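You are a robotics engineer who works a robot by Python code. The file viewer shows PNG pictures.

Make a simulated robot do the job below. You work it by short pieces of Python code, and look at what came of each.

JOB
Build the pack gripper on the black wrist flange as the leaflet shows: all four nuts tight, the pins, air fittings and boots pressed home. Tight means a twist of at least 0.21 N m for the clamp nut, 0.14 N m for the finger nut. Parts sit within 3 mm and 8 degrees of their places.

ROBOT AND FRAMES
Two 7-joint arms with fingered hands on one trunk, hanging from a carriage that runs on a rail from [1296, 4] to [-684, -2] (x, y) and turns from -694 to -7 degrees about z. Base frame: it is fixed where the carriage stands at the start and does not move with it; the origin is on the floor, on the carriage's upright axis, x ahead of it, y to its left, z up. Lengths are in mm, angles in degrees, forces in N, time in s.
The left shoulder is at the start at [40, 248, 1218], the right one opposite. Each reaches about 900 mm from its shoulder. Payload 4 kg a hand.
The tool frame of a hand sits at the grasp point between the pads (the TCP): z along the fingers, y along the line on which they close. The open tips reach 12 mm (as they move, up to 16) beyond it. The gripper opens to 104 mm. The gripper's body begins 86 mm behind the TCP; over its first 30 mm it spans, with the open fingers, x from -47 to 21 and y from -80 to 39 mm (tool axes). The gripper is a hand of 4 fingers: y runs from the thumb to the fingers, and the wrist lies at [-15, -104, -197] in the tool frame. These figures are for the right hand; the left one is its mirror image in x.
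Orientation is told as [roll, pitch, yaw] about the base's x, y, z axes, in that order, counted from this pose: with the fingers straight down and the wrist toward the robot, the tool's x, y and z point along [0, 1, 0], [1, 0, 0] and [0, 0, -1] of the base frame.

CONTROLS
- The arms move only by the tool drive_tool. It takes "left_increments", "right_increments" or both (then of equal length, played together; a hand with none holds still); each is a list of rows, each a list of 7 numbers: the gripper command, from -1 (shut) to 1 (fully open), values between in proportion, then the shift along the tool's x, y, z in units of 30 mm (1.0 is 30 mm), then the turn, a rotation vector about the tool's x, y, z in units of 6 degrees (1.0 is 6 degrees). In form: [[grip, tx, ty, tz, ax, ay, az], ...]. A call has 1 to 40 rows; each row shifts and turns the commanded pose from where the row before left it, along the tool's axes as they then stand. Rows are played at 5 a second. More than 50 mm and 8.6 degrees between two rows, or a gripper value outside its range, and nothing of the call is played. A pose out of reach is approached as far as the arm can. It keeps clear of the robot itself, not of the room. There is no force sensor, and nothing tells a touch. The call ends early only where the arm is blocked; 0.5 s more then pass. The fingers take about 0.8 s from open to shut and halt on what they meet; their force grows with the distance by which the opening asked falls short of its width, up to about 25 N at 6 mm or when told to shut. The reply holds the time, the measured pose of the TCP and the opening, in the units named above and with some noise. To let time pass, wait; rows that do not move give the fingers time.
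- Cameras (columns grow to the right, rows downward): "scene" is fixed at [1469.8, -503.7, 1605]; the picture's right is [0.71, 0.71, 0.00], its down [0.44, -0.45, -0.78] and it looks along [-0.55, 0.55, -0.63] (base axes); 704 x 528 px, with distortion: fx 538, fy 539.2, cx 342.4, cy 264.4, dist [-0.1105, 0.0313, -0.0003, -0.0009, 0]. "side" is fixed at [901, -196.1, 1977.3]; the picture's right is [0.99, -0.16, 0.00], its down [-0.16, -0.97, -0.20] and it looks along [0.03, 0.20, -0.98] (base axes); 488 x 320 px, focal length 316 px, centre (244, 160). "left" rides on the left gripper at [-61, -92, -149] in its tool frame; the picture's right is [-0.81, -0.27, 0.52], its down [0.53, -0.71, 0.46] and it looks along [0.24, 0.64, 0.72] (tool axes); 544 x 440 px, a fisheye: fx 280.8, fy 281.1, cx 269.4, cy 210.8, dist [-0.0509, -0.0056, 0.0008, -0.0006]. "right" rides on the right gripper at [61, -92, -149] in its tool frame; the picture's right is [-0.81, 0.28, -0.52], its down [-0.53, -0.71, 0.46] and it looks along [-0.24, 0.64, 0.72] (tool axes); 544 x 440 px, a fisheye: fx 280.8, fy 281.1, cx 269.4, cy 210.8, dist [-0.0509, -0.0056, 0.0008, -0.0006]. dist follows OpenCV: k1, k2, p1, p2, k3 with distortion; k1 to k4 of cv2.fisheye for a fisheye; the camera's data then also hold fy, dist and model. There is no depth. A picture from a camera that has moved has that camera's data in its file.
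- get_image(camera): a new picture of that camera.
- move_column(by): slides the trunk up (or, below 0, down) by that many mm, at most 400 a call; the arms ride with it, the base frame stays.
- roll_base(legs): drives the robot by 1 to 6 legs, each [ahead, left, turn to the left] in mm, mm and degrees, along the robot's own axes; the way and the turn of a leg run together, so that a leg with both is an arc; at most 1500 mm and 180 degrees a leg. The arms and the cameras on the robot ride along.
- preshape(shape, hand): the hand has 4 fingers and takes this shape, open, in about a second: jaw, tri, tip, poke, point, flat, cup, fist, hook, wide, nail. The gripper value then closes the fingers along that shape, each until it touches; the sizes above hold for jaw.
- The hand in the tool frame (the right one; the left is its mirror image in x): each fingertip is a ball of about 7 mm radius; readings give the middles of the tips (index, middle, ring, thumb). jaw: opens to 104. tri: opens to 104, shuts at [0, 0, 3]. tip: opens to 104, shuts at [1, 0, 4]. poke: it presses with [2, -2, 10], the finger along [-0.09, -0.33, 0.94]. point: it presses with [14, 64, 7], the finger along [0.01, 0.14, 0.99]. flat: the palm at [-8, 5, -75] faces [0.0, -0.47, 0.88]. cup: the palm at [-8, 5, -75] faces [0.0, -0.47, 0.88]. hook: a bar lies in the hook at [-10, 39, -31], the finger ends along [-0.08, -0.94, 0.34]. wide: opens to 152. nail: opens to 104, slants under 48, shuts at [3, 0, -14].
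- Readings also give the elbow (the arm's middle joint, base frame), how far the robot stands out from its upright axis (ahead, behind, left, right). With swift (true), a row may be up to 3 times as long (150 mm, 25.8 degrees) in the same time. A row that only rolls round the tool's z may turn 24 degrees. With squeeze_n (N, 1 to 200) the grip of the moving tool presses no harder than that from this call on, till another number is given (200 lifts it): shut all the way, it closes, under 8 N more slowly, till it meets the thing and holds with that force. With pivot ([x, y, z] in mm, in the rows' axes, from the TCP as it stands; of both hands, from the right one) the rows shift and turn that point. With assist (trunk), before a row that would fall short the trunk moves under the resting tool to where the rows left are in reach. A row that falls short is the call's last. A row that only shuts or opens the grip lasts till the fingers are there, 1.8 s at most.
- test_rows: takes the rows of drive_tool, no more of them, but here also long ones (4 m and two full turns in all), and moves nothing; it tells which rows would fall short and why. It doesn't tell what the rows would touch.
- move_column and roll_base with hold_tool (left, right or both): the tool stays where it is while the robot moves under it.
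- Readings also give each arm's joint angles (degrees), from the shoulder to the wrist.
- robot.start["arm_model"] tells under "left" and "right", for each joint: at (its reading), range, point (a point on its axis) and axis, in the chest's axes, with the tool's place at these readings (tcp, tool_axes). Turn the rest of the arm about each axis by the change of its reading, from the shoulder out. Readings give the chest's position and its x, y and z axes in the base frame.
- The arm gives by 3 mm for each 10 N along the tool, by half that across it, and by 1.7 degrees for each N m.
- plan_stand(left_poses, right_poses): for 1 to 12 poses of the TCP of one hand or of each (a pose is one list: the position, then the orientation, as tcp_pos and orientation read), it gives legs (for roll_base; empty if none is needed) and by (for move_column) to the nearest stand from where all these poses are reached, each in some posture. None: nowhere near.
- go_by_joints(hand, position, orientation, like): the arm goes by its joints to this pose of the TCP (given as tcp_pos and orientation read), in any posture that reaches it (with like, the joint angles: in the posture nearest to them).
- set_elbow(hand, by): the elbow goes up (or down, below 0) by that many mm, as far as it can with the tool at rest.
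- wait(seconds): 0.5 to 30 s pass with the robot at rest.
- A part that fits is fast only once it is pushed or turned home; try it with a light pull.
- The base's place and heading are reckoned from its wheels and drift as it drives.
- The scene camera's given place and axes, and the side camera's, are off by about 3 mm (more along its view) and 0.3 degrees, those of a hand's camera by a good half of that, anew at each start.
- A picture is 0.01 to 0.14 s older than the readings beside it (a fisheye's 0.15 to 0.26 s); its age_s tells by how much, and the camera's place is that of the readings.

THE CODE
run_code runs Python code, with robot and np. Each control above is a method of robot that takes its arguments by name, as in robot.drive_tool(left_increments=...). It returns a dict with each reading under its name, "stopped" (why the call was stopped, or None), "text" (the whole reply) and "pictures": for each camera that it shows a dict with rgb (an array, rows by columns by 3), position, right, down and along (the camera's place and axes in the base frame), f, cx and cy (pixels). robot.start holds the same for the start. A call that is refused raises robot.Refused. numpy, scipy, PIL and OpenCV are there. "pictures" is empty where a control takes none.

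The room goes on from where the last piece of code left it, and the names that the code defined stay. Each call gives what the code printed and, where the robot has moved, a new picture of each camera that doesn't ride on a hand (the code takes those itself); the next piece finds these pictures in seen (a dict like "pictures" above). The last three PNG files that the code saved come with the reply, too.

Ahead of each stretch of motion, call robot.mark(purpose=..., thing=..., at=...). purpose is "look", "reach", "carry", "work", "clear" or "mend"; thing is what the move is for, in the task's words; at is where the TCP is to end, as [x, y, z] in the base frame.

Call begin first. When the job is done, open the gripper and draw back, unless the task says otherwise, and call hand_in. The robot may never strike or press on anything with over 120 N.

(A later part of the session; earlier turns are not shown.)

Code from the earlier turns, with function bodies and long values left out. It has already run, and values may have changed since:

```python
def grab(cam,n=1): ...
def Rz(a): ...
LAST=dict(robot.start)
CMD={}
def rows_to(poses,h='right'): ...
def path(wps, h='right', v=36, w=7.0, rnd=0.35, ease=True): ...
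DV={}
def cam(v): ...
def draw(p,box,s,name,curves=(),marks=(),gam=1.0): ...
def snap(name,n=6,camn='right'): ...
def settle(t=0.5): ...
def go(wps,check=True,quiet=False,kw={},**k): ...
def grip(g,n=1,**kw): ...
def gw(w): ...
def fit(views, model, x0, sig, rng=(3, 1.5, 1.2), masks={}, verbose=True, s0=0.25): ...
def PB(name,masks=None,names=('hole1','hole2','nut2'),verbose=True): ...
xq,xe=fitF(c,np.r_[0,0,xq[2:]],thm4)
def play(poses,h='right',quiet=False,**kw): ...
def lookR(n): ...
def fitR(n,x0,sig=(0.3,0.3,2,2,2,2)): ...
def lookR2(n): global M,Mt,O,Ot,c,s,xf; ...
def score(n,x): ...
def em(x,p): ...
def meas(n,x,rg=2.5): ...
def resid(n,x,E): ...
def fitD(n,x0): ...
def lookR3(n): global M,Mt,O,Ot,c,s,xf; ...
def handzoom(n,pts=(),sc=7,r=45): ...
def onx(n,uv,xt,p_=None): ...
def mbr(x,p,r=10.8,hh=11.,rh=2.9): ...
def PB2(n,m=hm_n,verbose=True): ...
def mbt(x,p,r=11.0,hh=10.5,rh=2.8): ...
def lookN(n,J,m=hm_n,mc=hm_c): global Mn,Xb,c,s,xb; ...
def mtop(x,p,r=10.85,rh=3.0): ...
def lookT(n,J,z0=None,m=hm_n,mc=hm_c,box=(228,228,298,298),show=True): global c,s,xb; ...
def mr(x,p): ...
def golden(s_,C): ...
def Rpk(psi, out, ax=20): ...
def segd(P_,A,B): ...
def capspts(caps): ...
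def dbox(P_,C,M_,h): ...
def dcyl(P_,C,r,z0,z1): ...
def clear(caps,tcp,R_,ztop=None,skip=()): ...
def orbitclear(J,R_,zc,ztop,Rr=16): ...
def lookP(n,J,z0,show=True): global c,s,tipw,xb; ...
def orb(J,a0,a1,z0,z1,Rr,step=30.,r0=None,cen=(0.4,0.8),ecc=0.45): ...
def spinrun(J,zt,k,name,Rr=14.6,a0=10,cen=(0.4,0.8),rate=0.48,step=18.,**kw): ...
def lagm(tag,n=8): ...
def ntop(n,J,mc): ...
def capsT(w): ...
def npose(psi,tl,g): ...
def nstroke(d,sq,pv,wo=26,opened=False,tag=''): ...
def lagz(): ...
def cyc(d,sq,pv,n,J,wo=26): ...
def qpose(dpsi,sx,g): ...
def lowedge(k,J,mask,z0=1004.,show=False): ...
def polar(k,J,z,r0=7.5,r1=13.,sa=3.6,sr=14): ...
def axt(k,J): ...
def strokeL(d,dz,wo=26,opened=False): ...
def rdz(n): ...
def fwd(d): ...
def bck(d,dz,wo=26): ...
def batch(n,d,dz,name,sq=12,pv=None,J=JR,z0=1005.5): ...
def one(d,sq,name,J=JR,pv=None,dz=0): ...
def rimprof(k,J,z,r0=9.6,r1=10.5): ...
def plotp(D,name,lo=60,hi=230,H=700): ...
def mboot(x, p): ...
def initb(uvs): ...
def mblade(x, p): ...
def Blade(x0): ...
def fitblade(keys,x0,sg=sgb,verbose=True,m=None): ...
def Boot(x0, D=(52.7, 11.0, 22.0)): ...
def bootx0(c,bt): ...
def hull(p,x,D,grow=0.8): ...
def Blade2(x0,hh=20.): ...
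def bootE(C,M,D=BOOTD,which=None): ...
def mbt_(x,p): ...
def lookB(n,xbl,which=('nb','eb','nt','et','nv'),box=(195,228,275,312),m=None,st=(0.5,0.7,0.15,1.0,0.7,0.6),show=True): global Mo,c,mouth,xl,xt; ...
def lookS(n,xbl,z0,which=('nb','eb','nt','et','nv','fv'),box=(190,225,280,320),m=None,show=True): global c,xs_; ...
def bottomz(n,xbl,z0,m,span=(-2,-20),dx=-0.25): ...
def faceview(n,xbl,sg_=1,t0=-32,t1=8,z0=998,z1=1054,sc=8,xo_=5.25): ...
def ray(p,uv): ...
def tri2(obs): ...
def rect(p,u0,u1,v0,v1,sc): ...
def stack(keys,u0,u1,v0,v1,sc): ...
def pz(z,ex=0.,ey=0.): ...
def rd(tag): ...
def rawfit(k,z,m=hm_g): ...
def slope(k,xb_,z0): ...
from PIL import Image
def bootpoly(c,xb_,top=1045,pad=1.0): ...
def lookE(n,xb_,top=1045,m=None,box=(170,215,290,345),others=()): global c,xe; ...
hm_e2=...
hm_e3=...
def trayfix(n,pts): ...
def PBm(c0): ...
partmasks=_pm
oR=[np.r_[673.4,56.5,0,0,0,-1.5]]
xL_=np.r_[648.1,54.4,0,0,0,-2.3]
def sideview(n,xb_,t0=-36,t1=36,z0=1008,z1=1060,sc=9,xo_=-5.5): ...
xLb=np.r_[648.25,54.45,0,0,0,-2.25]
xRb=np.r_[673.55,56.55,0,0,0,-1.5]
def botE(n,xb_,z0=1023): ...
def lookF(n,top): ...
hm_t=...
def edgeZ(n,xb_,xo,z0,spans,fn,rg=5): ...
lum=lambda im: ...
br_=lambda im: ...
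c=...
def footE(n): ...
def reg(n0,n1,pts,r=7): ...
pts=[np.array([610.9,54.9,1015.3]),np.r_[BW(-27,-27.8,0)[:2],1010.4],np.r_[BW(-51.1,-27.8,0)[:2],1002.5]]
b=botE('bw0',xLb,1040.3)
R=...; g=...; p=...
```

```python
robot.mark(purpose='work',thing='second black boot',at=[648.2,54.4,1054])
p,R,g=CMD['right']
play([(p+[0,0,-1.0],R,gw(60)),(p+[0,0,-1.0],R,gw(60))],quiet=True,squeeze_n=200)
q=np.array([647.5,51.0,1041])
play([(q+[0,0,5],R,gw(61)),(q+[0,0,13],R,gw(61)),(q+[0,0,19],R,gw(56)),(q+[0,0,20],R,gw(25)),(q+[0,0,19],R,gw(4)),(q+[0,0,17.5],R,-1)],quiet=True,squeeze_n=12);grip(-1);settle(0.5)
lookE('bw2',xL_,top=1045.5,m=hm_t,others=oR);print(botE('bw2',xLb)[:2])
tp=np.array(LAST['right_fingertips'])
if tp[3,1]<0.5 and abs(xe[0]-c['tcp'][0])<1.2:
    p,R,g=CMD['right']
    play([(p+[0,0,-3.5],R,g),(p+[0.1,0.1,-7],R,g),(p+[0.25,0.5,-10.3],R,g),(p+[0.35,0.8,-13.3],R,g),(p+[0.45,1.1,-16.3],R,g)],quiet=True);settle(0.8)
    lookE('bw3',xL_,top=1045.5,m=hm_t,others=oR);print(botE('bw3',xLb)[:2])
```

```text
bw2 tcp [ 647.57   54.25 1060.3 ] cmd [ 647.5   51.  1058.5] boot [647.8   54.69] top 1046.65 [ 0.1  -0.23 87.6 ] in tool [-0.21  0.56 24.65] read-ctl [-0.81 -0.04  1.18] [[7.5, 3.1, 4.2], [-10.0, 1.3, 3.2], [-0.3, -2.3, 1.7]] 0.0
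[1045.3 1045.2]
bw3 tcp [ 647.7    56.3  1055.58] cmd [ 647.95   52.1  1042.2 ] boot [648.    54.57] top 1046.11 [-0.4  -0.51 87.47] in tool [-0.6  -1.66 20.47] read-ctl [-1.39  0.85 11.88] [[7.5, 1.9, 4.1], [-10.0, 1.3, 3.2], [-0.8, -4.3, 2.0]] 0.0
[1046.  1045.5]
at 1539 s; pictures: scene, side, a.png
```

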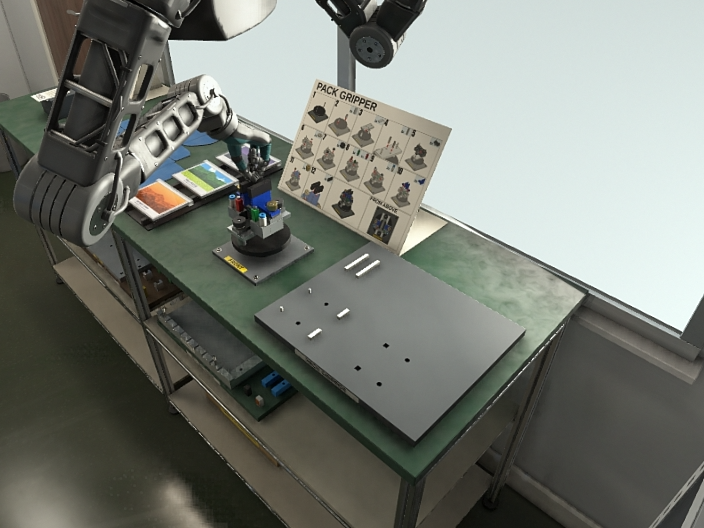

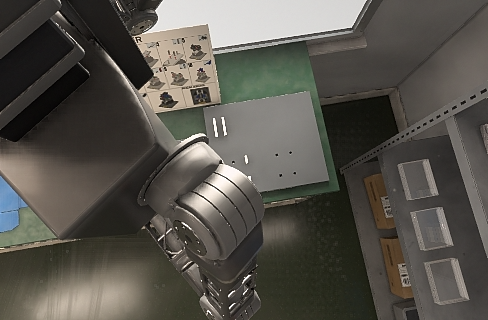

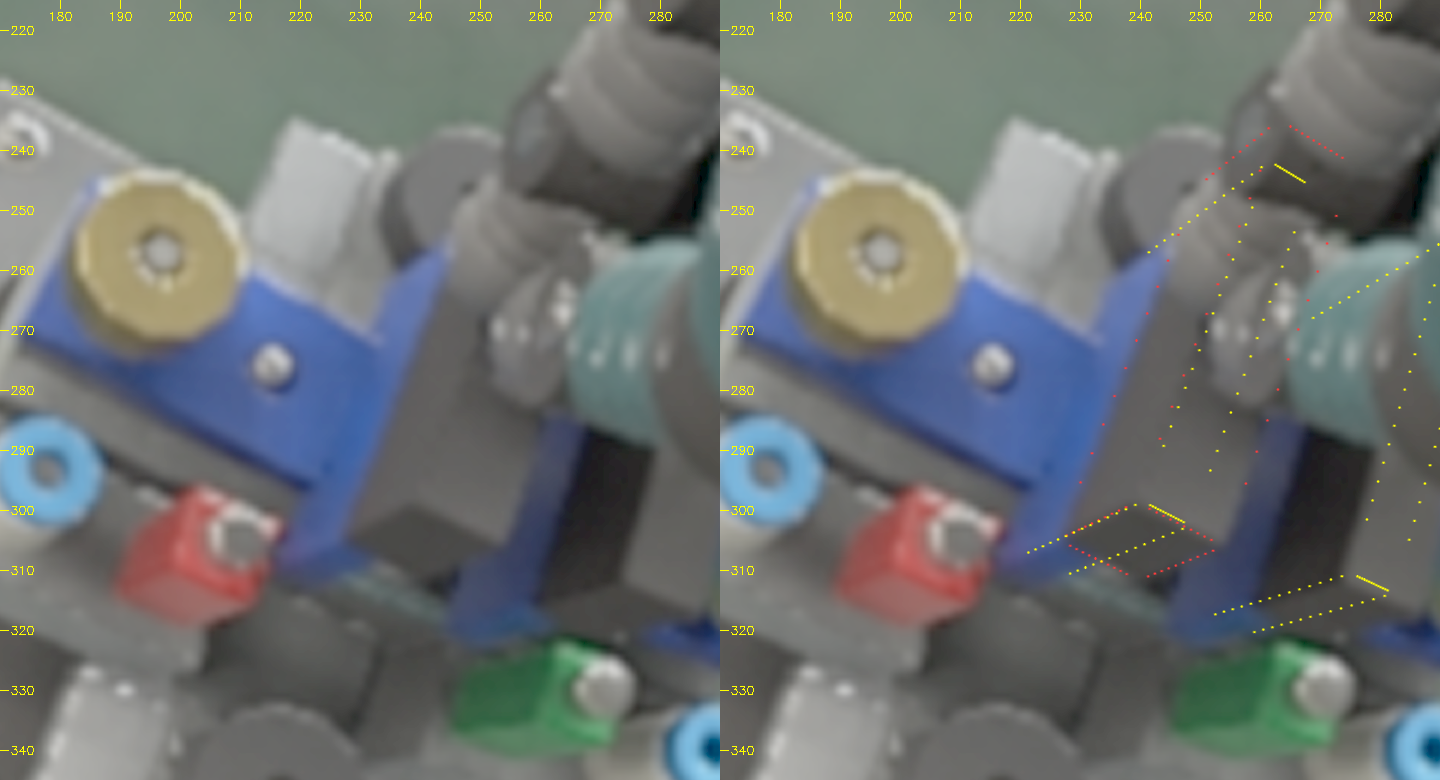

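```python
p,R,g=CMD['right']
play([(p+[-0.15,-0.5,5],R,g),(p+[-0.3,-0.9,10],R,g),(p+[-0.5,-1.0,16.5],R,g)],quiet=True)
robot.mark(purpose='work',thing='second black boot (light pull)',at=[648,54.8,1047])
q=np.array([647.1,51.3,0])
play([(q+[0,0,1060.5],R,gw(25)),(q+[0,0,1060.5],R,gw(55)),(q+[0,0,1059],R,gw(63)),(q+[0,0,1053],R,gw(62)),(q+[0,0,1046],R,gw(60)),(q+[0,0,1041],R,gw(58))],quiet=True);settle(0.6)
lookE('bw4',xL_,top=1045.5,m=hm_e2,others=oR);print(botE('bw4',xLb))
```

```text
bw4 tcp [ 647.7    54.06 1043.07] cmd [ 647.1   51.3 1041. ] boot [647.96  54.5 ] top 1045.37 [ 0.24 -0.06 87.61] in tool [-0.23  0.47  8.7 ] read-ctl [-0.59 -0.31  1.16] [[8.3, 35.4, 4.2], [-9.2, 35.7, 4.6], [0.2, -37.8, 3.4]] 58.8
[1044.4 1044.5 1044.5 1044.9]
at 1543 s; pictures: scene, side, a.png
```

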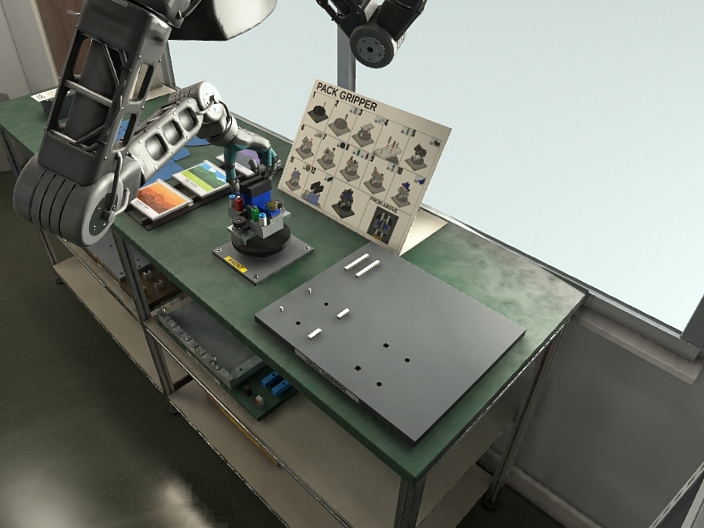

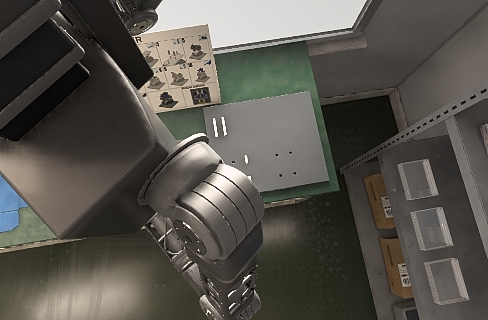

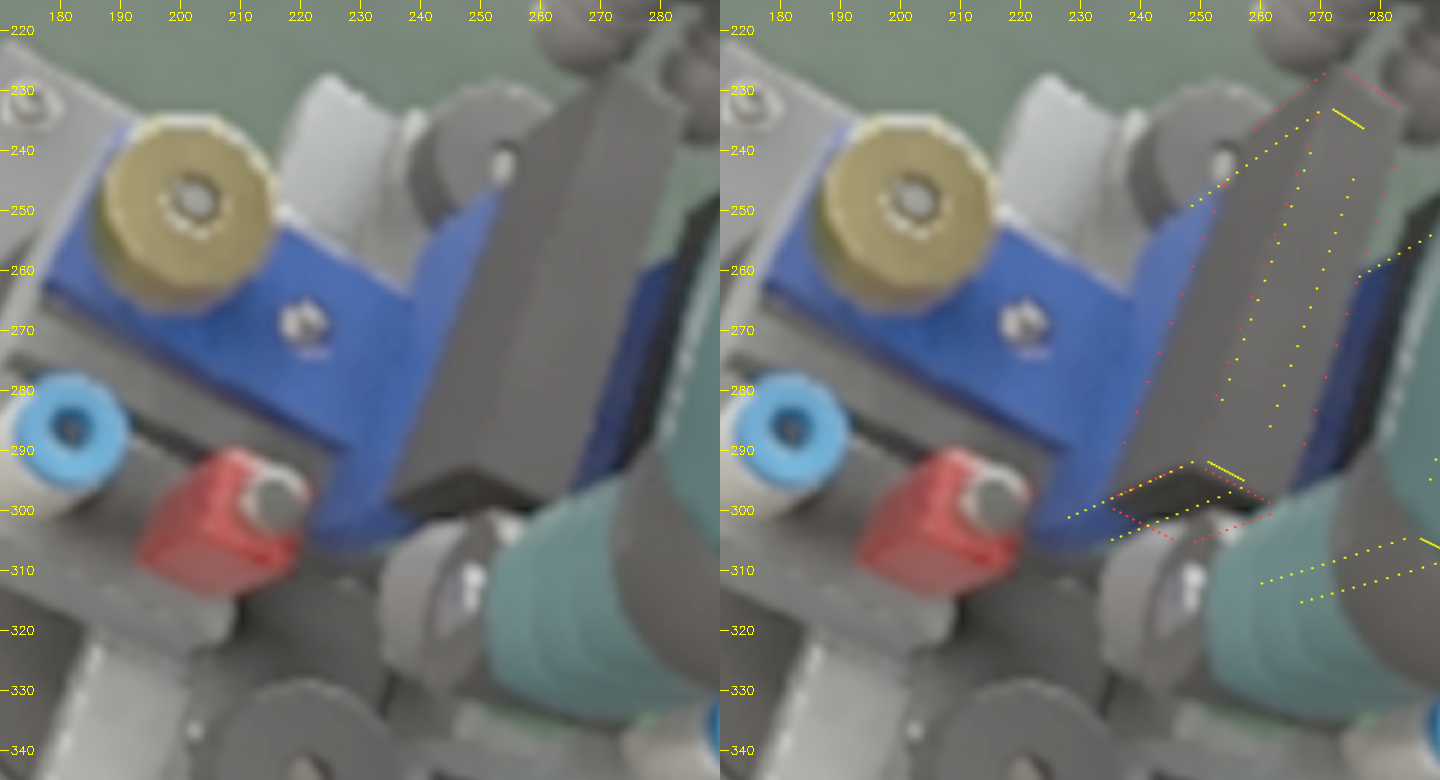

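```python
for a,b in (('bv2','bw4'),('bt7','bw4'),('bt7','bv2')):
    print(a,b,reg(a,b,[pts[0]],12),reg(a,b,pts[1:],5),'boot front corner',reg(a,b,[np.array([647.2,30.0,1045.5])],4.5),'rear',reg(a,b,[np.array([649.5,78.0,1045.5])],4.5))
for n in ('bt7','bv2','bv5','bw4'):
    print(n,botE(n,xLb),edgeZ(n,xLb,5.5,1046,((-16,-8),(-8,0)),lum,rg=3.5))
Image.fromarray(np.concatenate([sideview(n,xLb) for n in ('bv2','bw4')],1)).save('b.png')
```

```text
bv2 bw4 [[-0.35, -0.27]] [[-0.39, 0.07], [-0.41, -0.15]] boot front corner [[-0.74, 0.01]] rear [[-0.27, -0.22]]
bt7 bw4 [[-0.46, -0.01]] [[-0.44, 0.18], [-0.35, -0.05]] boot front corner [[1.56, -0.5]] rear [[0.26, 0.23]]
bt7 bv2 [[-0.09, 0.23]] [[-0.06, 0.14], [0.05, 0.09]] boot front corner [[2.35, -0.51]] rear [[0.97, 0.15]]
bt7 [1045.7 1045.8 1045.9 1045.8] [1045.7 1045.7]
bv2 [1045.8 1045.6 1045.8 1046. ] [1045.6 1045.8]
bv5 [1046.2 1046.  1046.  1046.2] [1046.2 1046.3]
bw4 [1044.4 1044.5 1044.5 1044.9] [1044.7 1044.7]
at 1543 s; pictures: b.png
```

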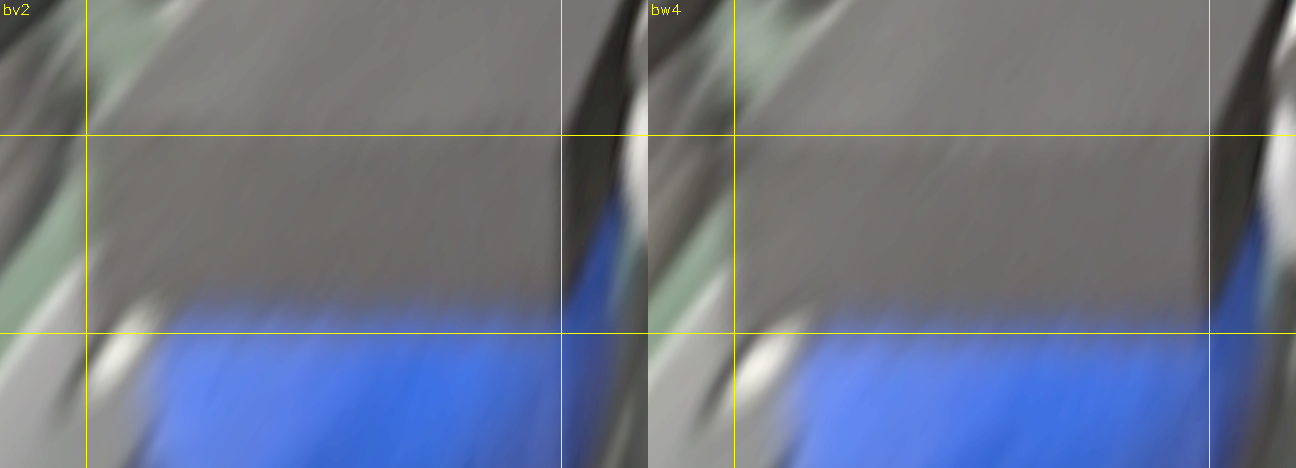

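```python
grip(gw(50.5),1,squeeze_n=1);settle(0.6)
lookE('bw5',xL_,top=1045.5,m=hm_e3,others=oR);print(botE('bw5',xLb))
p,R,g=CMD['right']
play([(p+[0,0,2],R,g),(p+[0,0,4],R,g)],quiet=True);settle(0.6)
lookE('bw6',xL_,top=1046.5,m=hm_e3,others=oR);print(botE('bw6',xLb,1024))
for a,b in (('bt7','bw5'),('bt7','bw6')): print(a,b,reg(a,b,[pts[0]],12),reg(a,b,pts[1:],5),edgeZ(b,xLb,5.5,1046,((-16,-8),(-8,0)),lum,rg=3.5))
Image.fromarray(np.concatenate([sideview(n,xLb) for n in ('bw5','bw6')],1)).save('b.png')
```

```text
bw5 tcp [ 647.7    54.19 1043.09] cmd [ 647.1   51.3 1041. ] boot [647.92  54.66] top 1045.54 [ 0.11 -0.27 87.61] in tool [-0.19  0.5   8.56] read-ctl [-0.2   0.36  1.4 ] [[8.4, 35.3, 3.8], [-8.9, 33.7, 4.4], [-0.4, -33.1, 3.0]] 53.0
[1044.5 1044.5 1044.5 1045. ]
bw6 tcp [ 648.22   54.48 1046.84] cmd [ 647.1   51.3 1045. ] boot [648.    54.45] top 1046.19 [ 0.03 -0.27 87.78] in tool [ 0.21  0.01 11.65] read-ctl [ 0.41 -1.29  0.68] [[8.4, 35.3, 3.8], [-8.9, 33.7, 4.4], [-0.4, -33.1, 3.0]] 52.3
[1045.7 1045.3 1045.6 1046. ]
bt7 bw5 [[-0.45, 0.07]] [[-0.37, 0.11], [-0.38, -0.08]] [1044.6 1044.9]
bt7 bw6 [[-0.12, 0.36]] [[0.09, 0.42], [-0.07, 0.24]] [1045.6 1045.7]
at 1546 s; pictures: scene, side, a.png, b.png
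```

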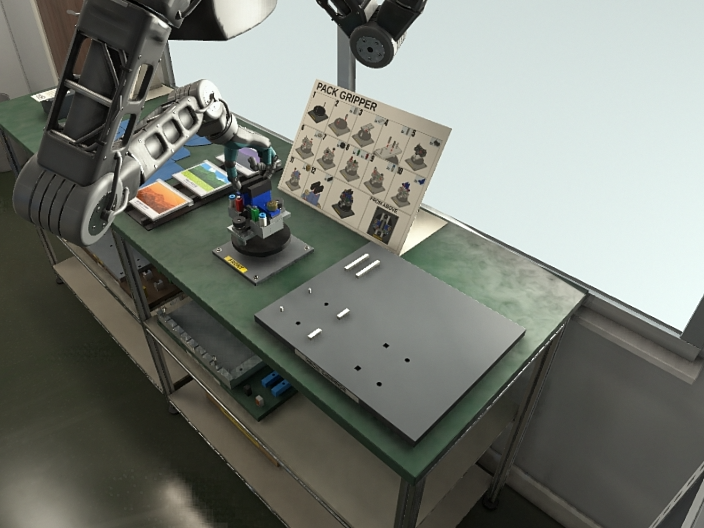

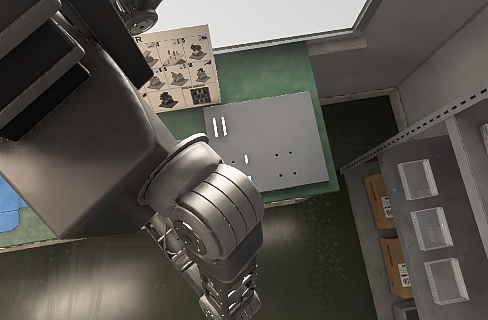

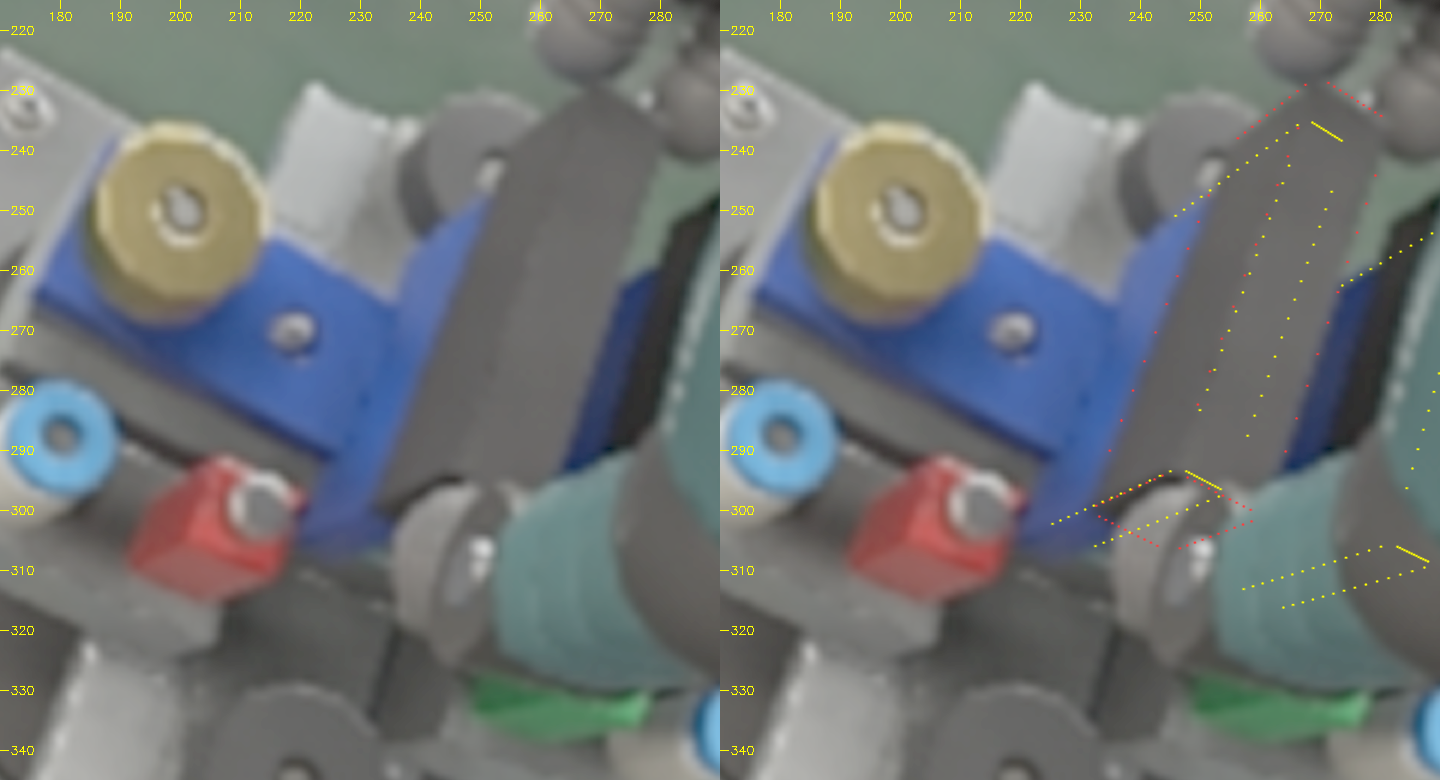

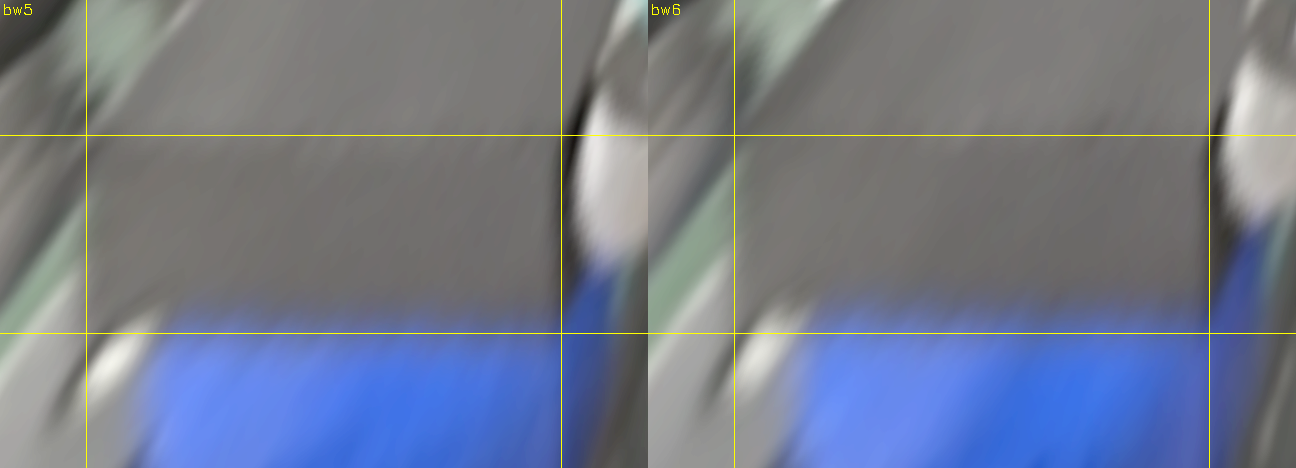

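```python
robot.mark(purpose='clear',thing='pack gripper',at=[655,-20,1170])
p,R,g=CMD['right']
play([(p,R,gw(64))],quiet=True,squeeze_n=200)
wps=[(p+[0,0,12],R,gw(70)),(p+[0,0,45],R,gw(85)),(np.array([655,-20,1170.]),R,1.0)]
go(wps,v=24);settle(0.8);snap('fin',16)
Image.fromarray(cam('fin')['rgb'].astype(np.uint8)).resize((1088,880),Image.BICUBIC).save('a.png')
```

```text
right hand would fall short: row 7, 8 (row 7: the arm would meet the robot's body; short by 22.0 mm and 0.0 degrees; the last pose is in reach with the trunk moved by 50.0 mm; with assist the robot looks for a place from which the rows are in reach)
right fingertips at the last pose, as now bent (base frame): [[650.0, 22.0, 1168.0], [667.0, 21.0, 1168.0], [680.0, -25.0, 1227.0], [654.0, -57.0, 1169.0]]
Traceback (most recent call last):
  File "code656", line 5, in <module>
    go(wps,v=24);settle(0.8);snap('fin',16)
    ~~^^^^^^^^^^
  File "code29", line 13, in go
    if not t.startswith('every'): print(t);raise RuntimeError('unreachable')
                                           ^^^^^^^^^^^^^^^^^^^^^^^^^^^^^^^^^
RuntimeError: unreachable
at 1547 s; pictures: scene, side
```

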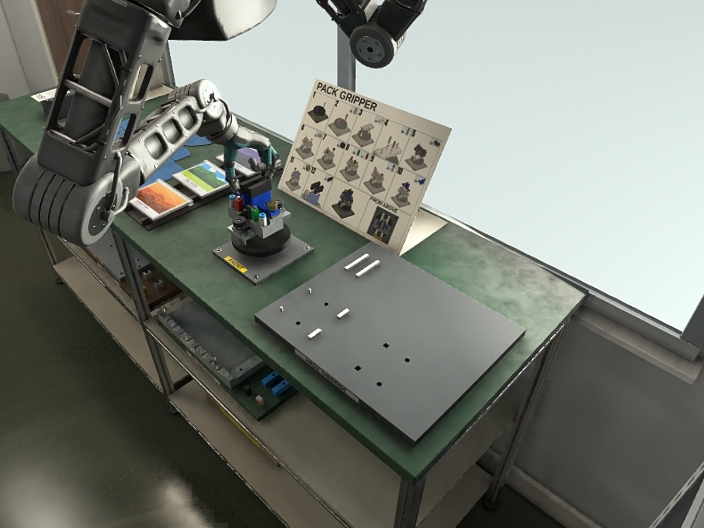

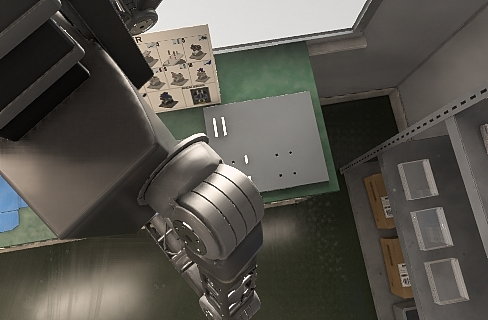

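```python
p,R,g=CMD['right']
w1=[(p+[0,0,12],R,gw(70)),(p+[0,0,50],R,gw(90))]
w2=[(np.array([720,40,1125.]),R,1.0),(np.array([850,10,1130.]),R,1.0)]
print(robot.test_rows(right_increments=rows_to(path(w1+w2,v=24)))['text'][:200])
robot.mark(purpose='clear',thing='pack gripper',at=[850,10,1130])
go(w1,v=20);settle(0.7);snap('fin',16)
Image.fromarray(cam('fin')['rgb'].astype(np.uint8)).resize((1088,880),Image.BICUBIC).save('b.png')
zoom_=draw(cam('fin'),(90,215,290,395),6,'c.png',[],gam=0.6)
```

```text
right hand would fall short: row 7, 8, 9, 10, 11, 12 (row 7: joint 4 at its end (1 is at the shoulder); short by 13.0 mm and 0.0 degrees; the last pose is in reach with the trunk moved by 50.0 mm; wit
t 1548.3 tcp [ 650.35   55.44 1096.72] rpy [-0.08  0.16 87.44] err [3.25 4.14 1.72] [-0.17 -0.08 -0.36] w 90.4 q [-27.0, 28.3, -84.9, 129.8, -44.4, -67.1, 33.6] Lelb [711.8, 368.3, 1286.3] chest z 1541.0
  tips [[7.3, 52.3, 4.1], [-9.8, 52.7, 4.7], [-25.0, -7.6, -54.9], [0.0, -52.7, 2.7]]
at 1549 s; pictures: scene, side, b.png, c.png
```

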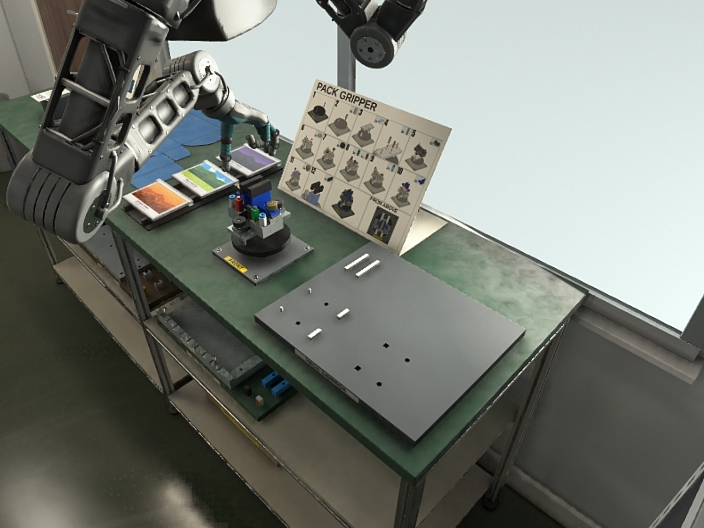

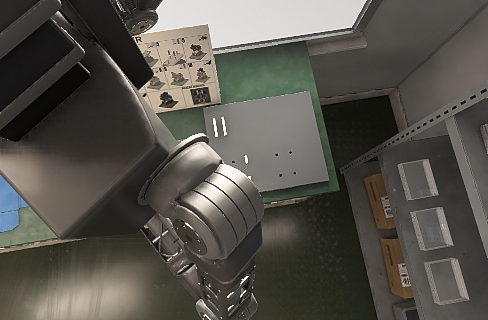

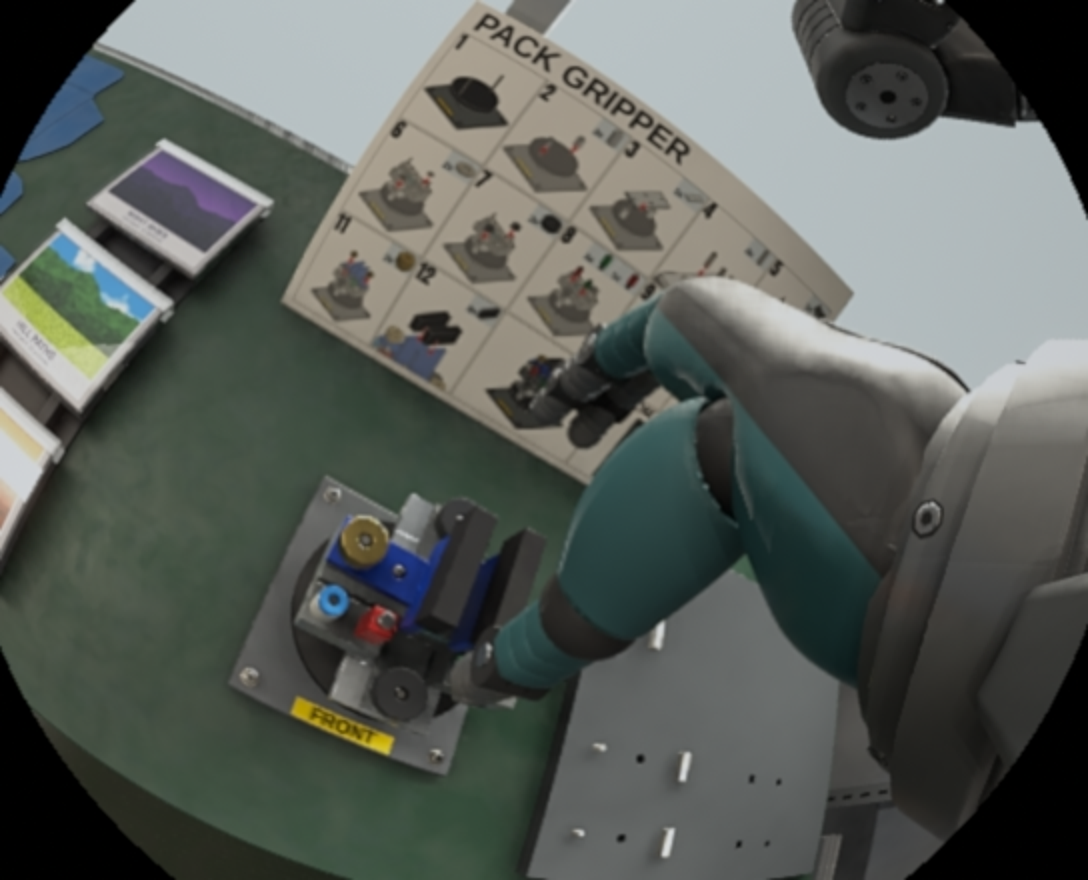

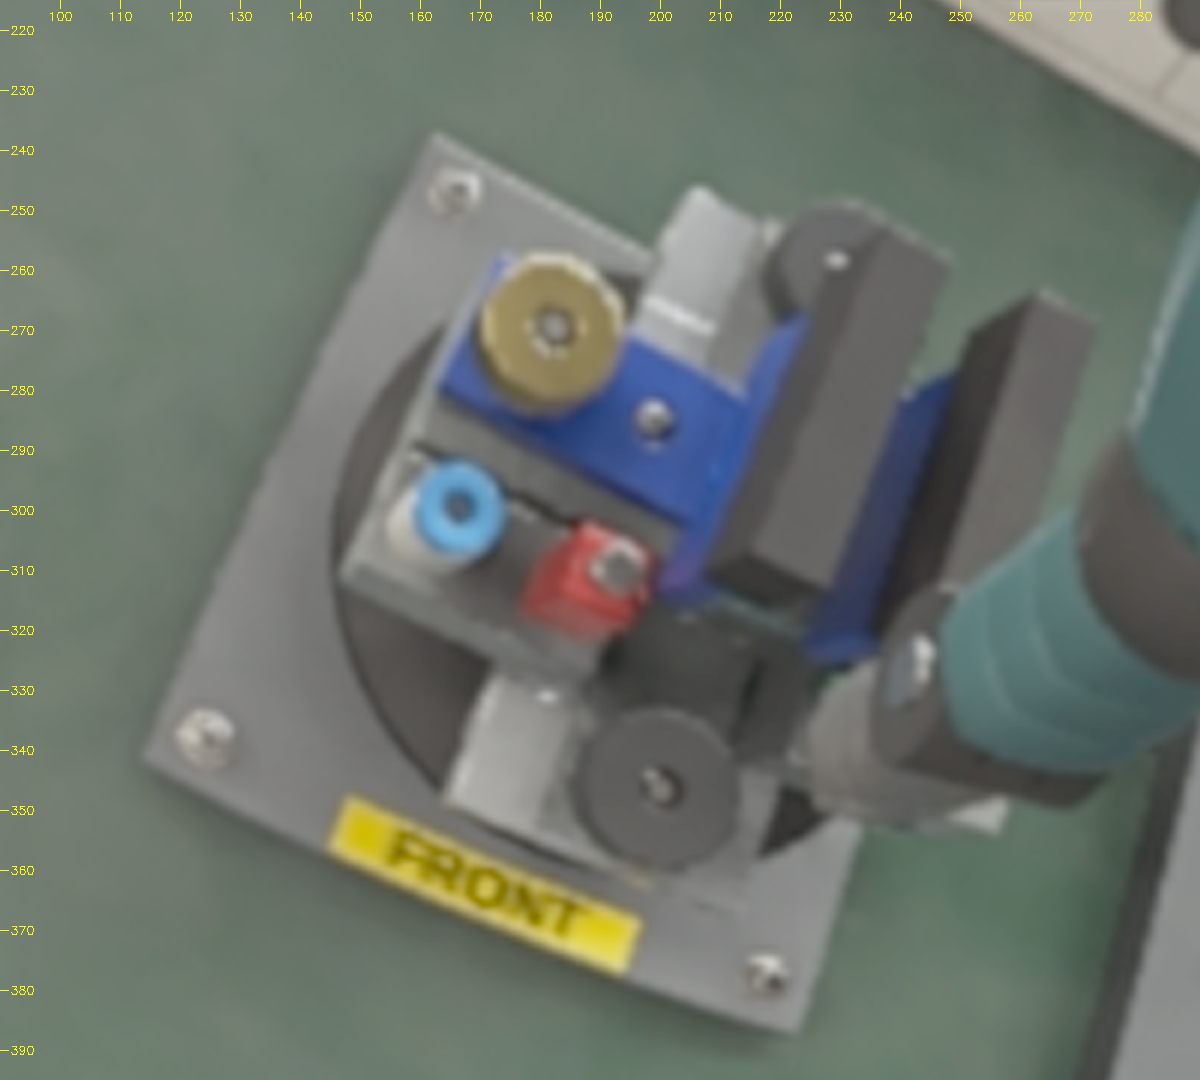

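```python
hm_f=[(222,335),(236,322),(248,310),(270,290),(284,262),(296,240),(283,222),(262,205),(290,165),(330,135),(544,170),(544,440),(440,440),(400,300),(370,285),(320,335),(280,352),(230,352)]
DV['fin']=DV['bt6'].copy();c0=cam('fin')
c=PB('fin',masks=[hm_f,bootpoly(c0,xLb,1045,2),bootpoly(c0,xRb,1045,2)]+partmasks(c0),names=(),verbose=False)
for xb_ in (xLb,xRb):
    x0=np.r_[xb_[:2],1034.5,0,0,xb_[5]+90];print(np.round(fit([c],Boot(x0),x0,[0.4,0.4,3,1,0.7,1],rng=(3,1.5,1.0),masks={0:[hm_f]},verbose=False)+[0,0,11,0,0,0],2))
p,R,g=CMD['right']
w2=[(np.array([720,70,1100.]),Rz(-5)@R,1.0),(np.array([900,90,1100.]),Rz(-20)@R,1.0)]
robot.mark(purpose='clear',thing='pack gripper',at=[900,90,1100])
go(w2,v=32);settle(0.8);snap('fin2',16)
Image.fromarray(cam('fin2')['rgb'].astype(np.uint8)).resize((1088,880),Image.BICUBIC).save('b.png')
s_=grab('scene',12);im=Image.fromarray(np.clip(s_['rgb'],0,255).astype(np.uint8)).crop((200,165,325,295)).resize((1000,1040),Image.BICUBIC);im.save('c.png')
```

```text
[ 648.42   54.48 1043.6    -0.87   -0.16   87.29]
[ 673.62   56.4  1043.74    0.11   -0.32   89.35]
t 1551.4 tcp [ 900.8    91.55 1103.07] rpy [-0.04 -0.14 67.59] err [0.8  1.55 3.07] [ 0.11 -0.09 -0.21] w 103.6 q [-14.4, 41.8, -55.2, 140.4, -12.8, -67.3, 38.6] Lelb [711.2, 364.7, 1286.6] chest z 1540.8
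  tips [[9.6, 57.9, 3.1], [-8.9, 58.6, 4.1], [-25.0, -7.6, -54.9], [-0.3, -59.0, 1.6]]
at 1552 s; pictures: scene, side, b.png, c.png
```

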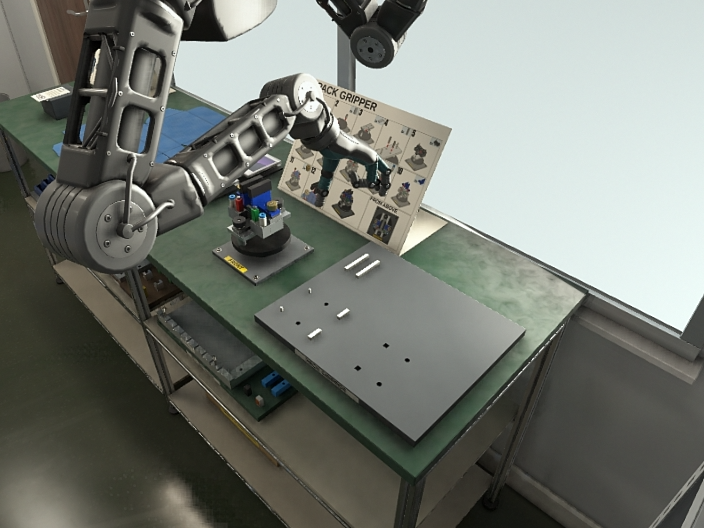

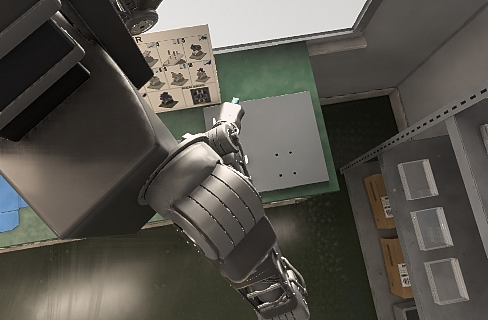

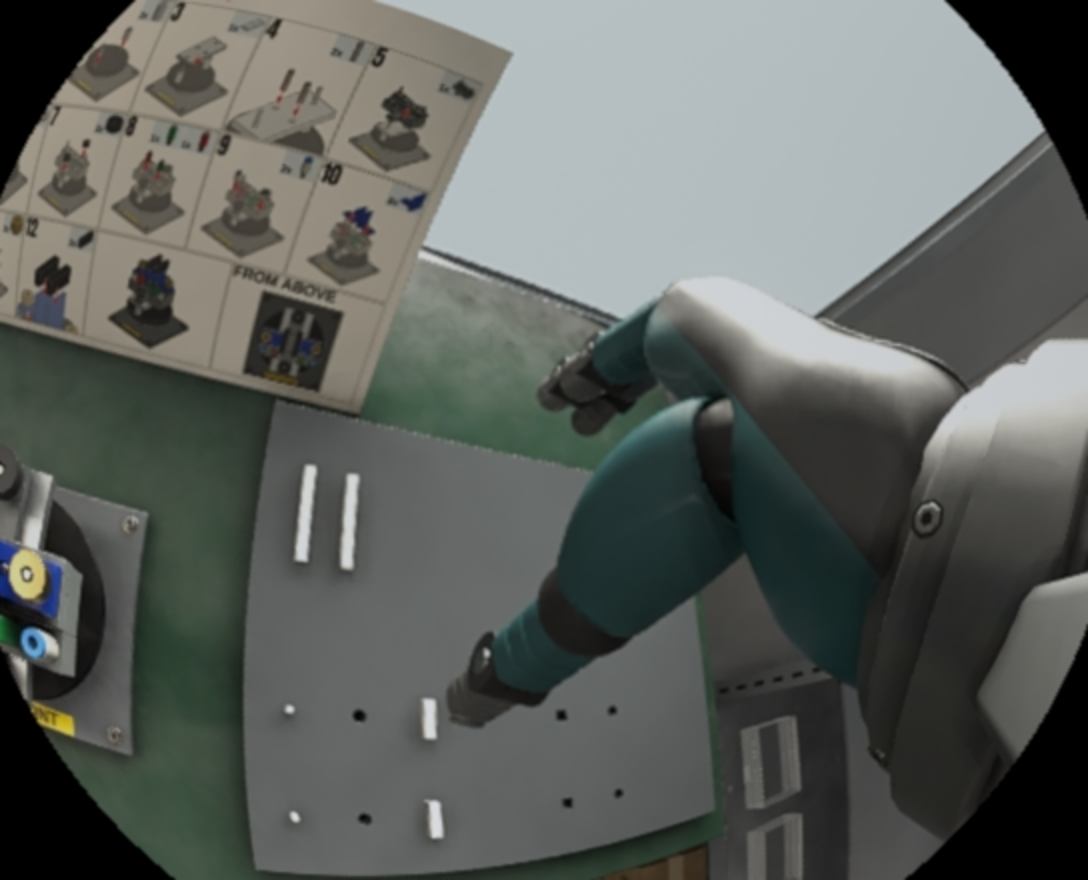

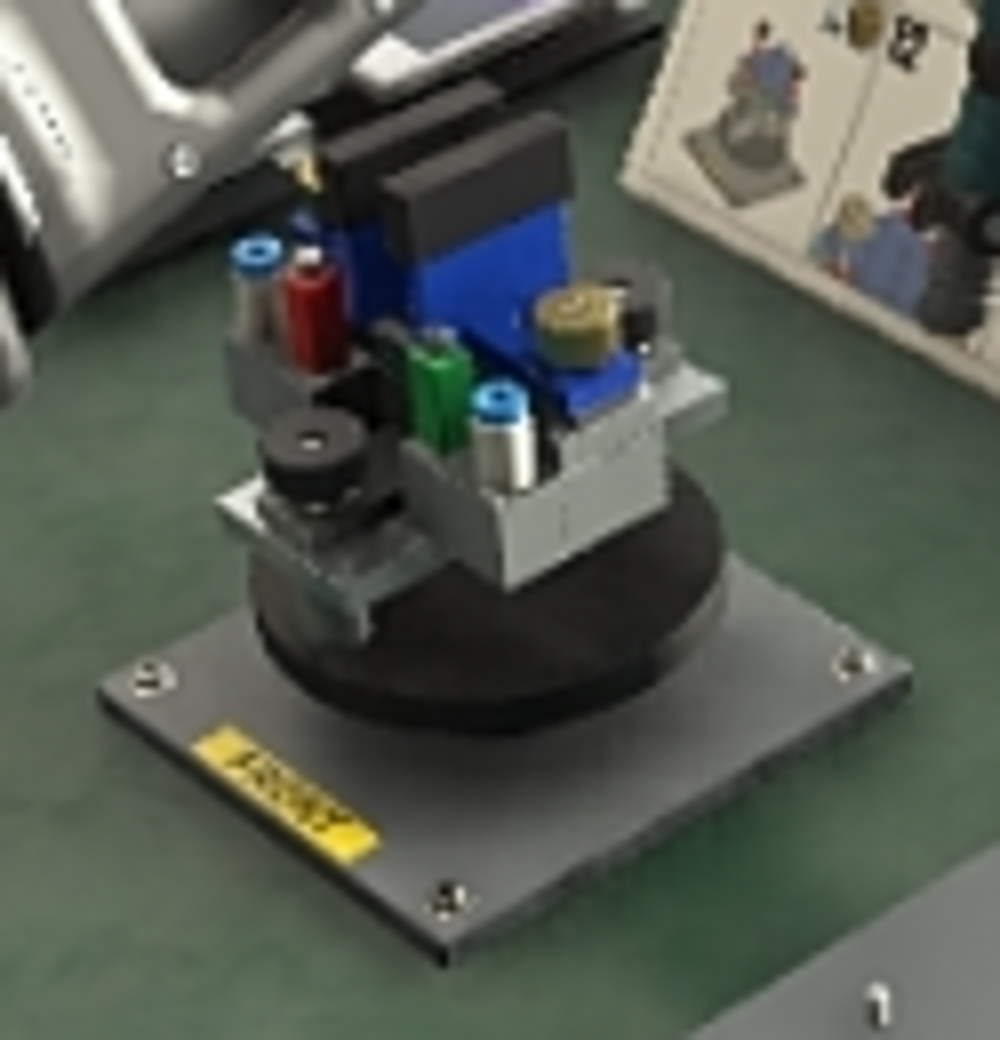

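```python
print({k:LAST[k] for k in LAST if k.startswith('left')})
```

```text
{'left_tcp_pos': [1075.9, 405.0, 1488.5], 'left_orientation': [8.2, -35.5, 18.3], 'left_grip_width': 103.5, 'left_shape': 'jaw', 'left_fingertips': [[-6.3, 57.7, 2.9], [11.0, 58.3, 4.9], [27.2, 60.3, 0.1], [0.3, -58.9, 2.2]], 'left_joint angles': [33.7, 6.5, -23.4, 129.7, 1.2, -86.9, 11.3], 'left_elbow': [711.2, 364.7, 1286.6]}
at 1552 s; pictures: none, as the robot has not moved
```

Request:
hand_in()

```text
Handed in.
```

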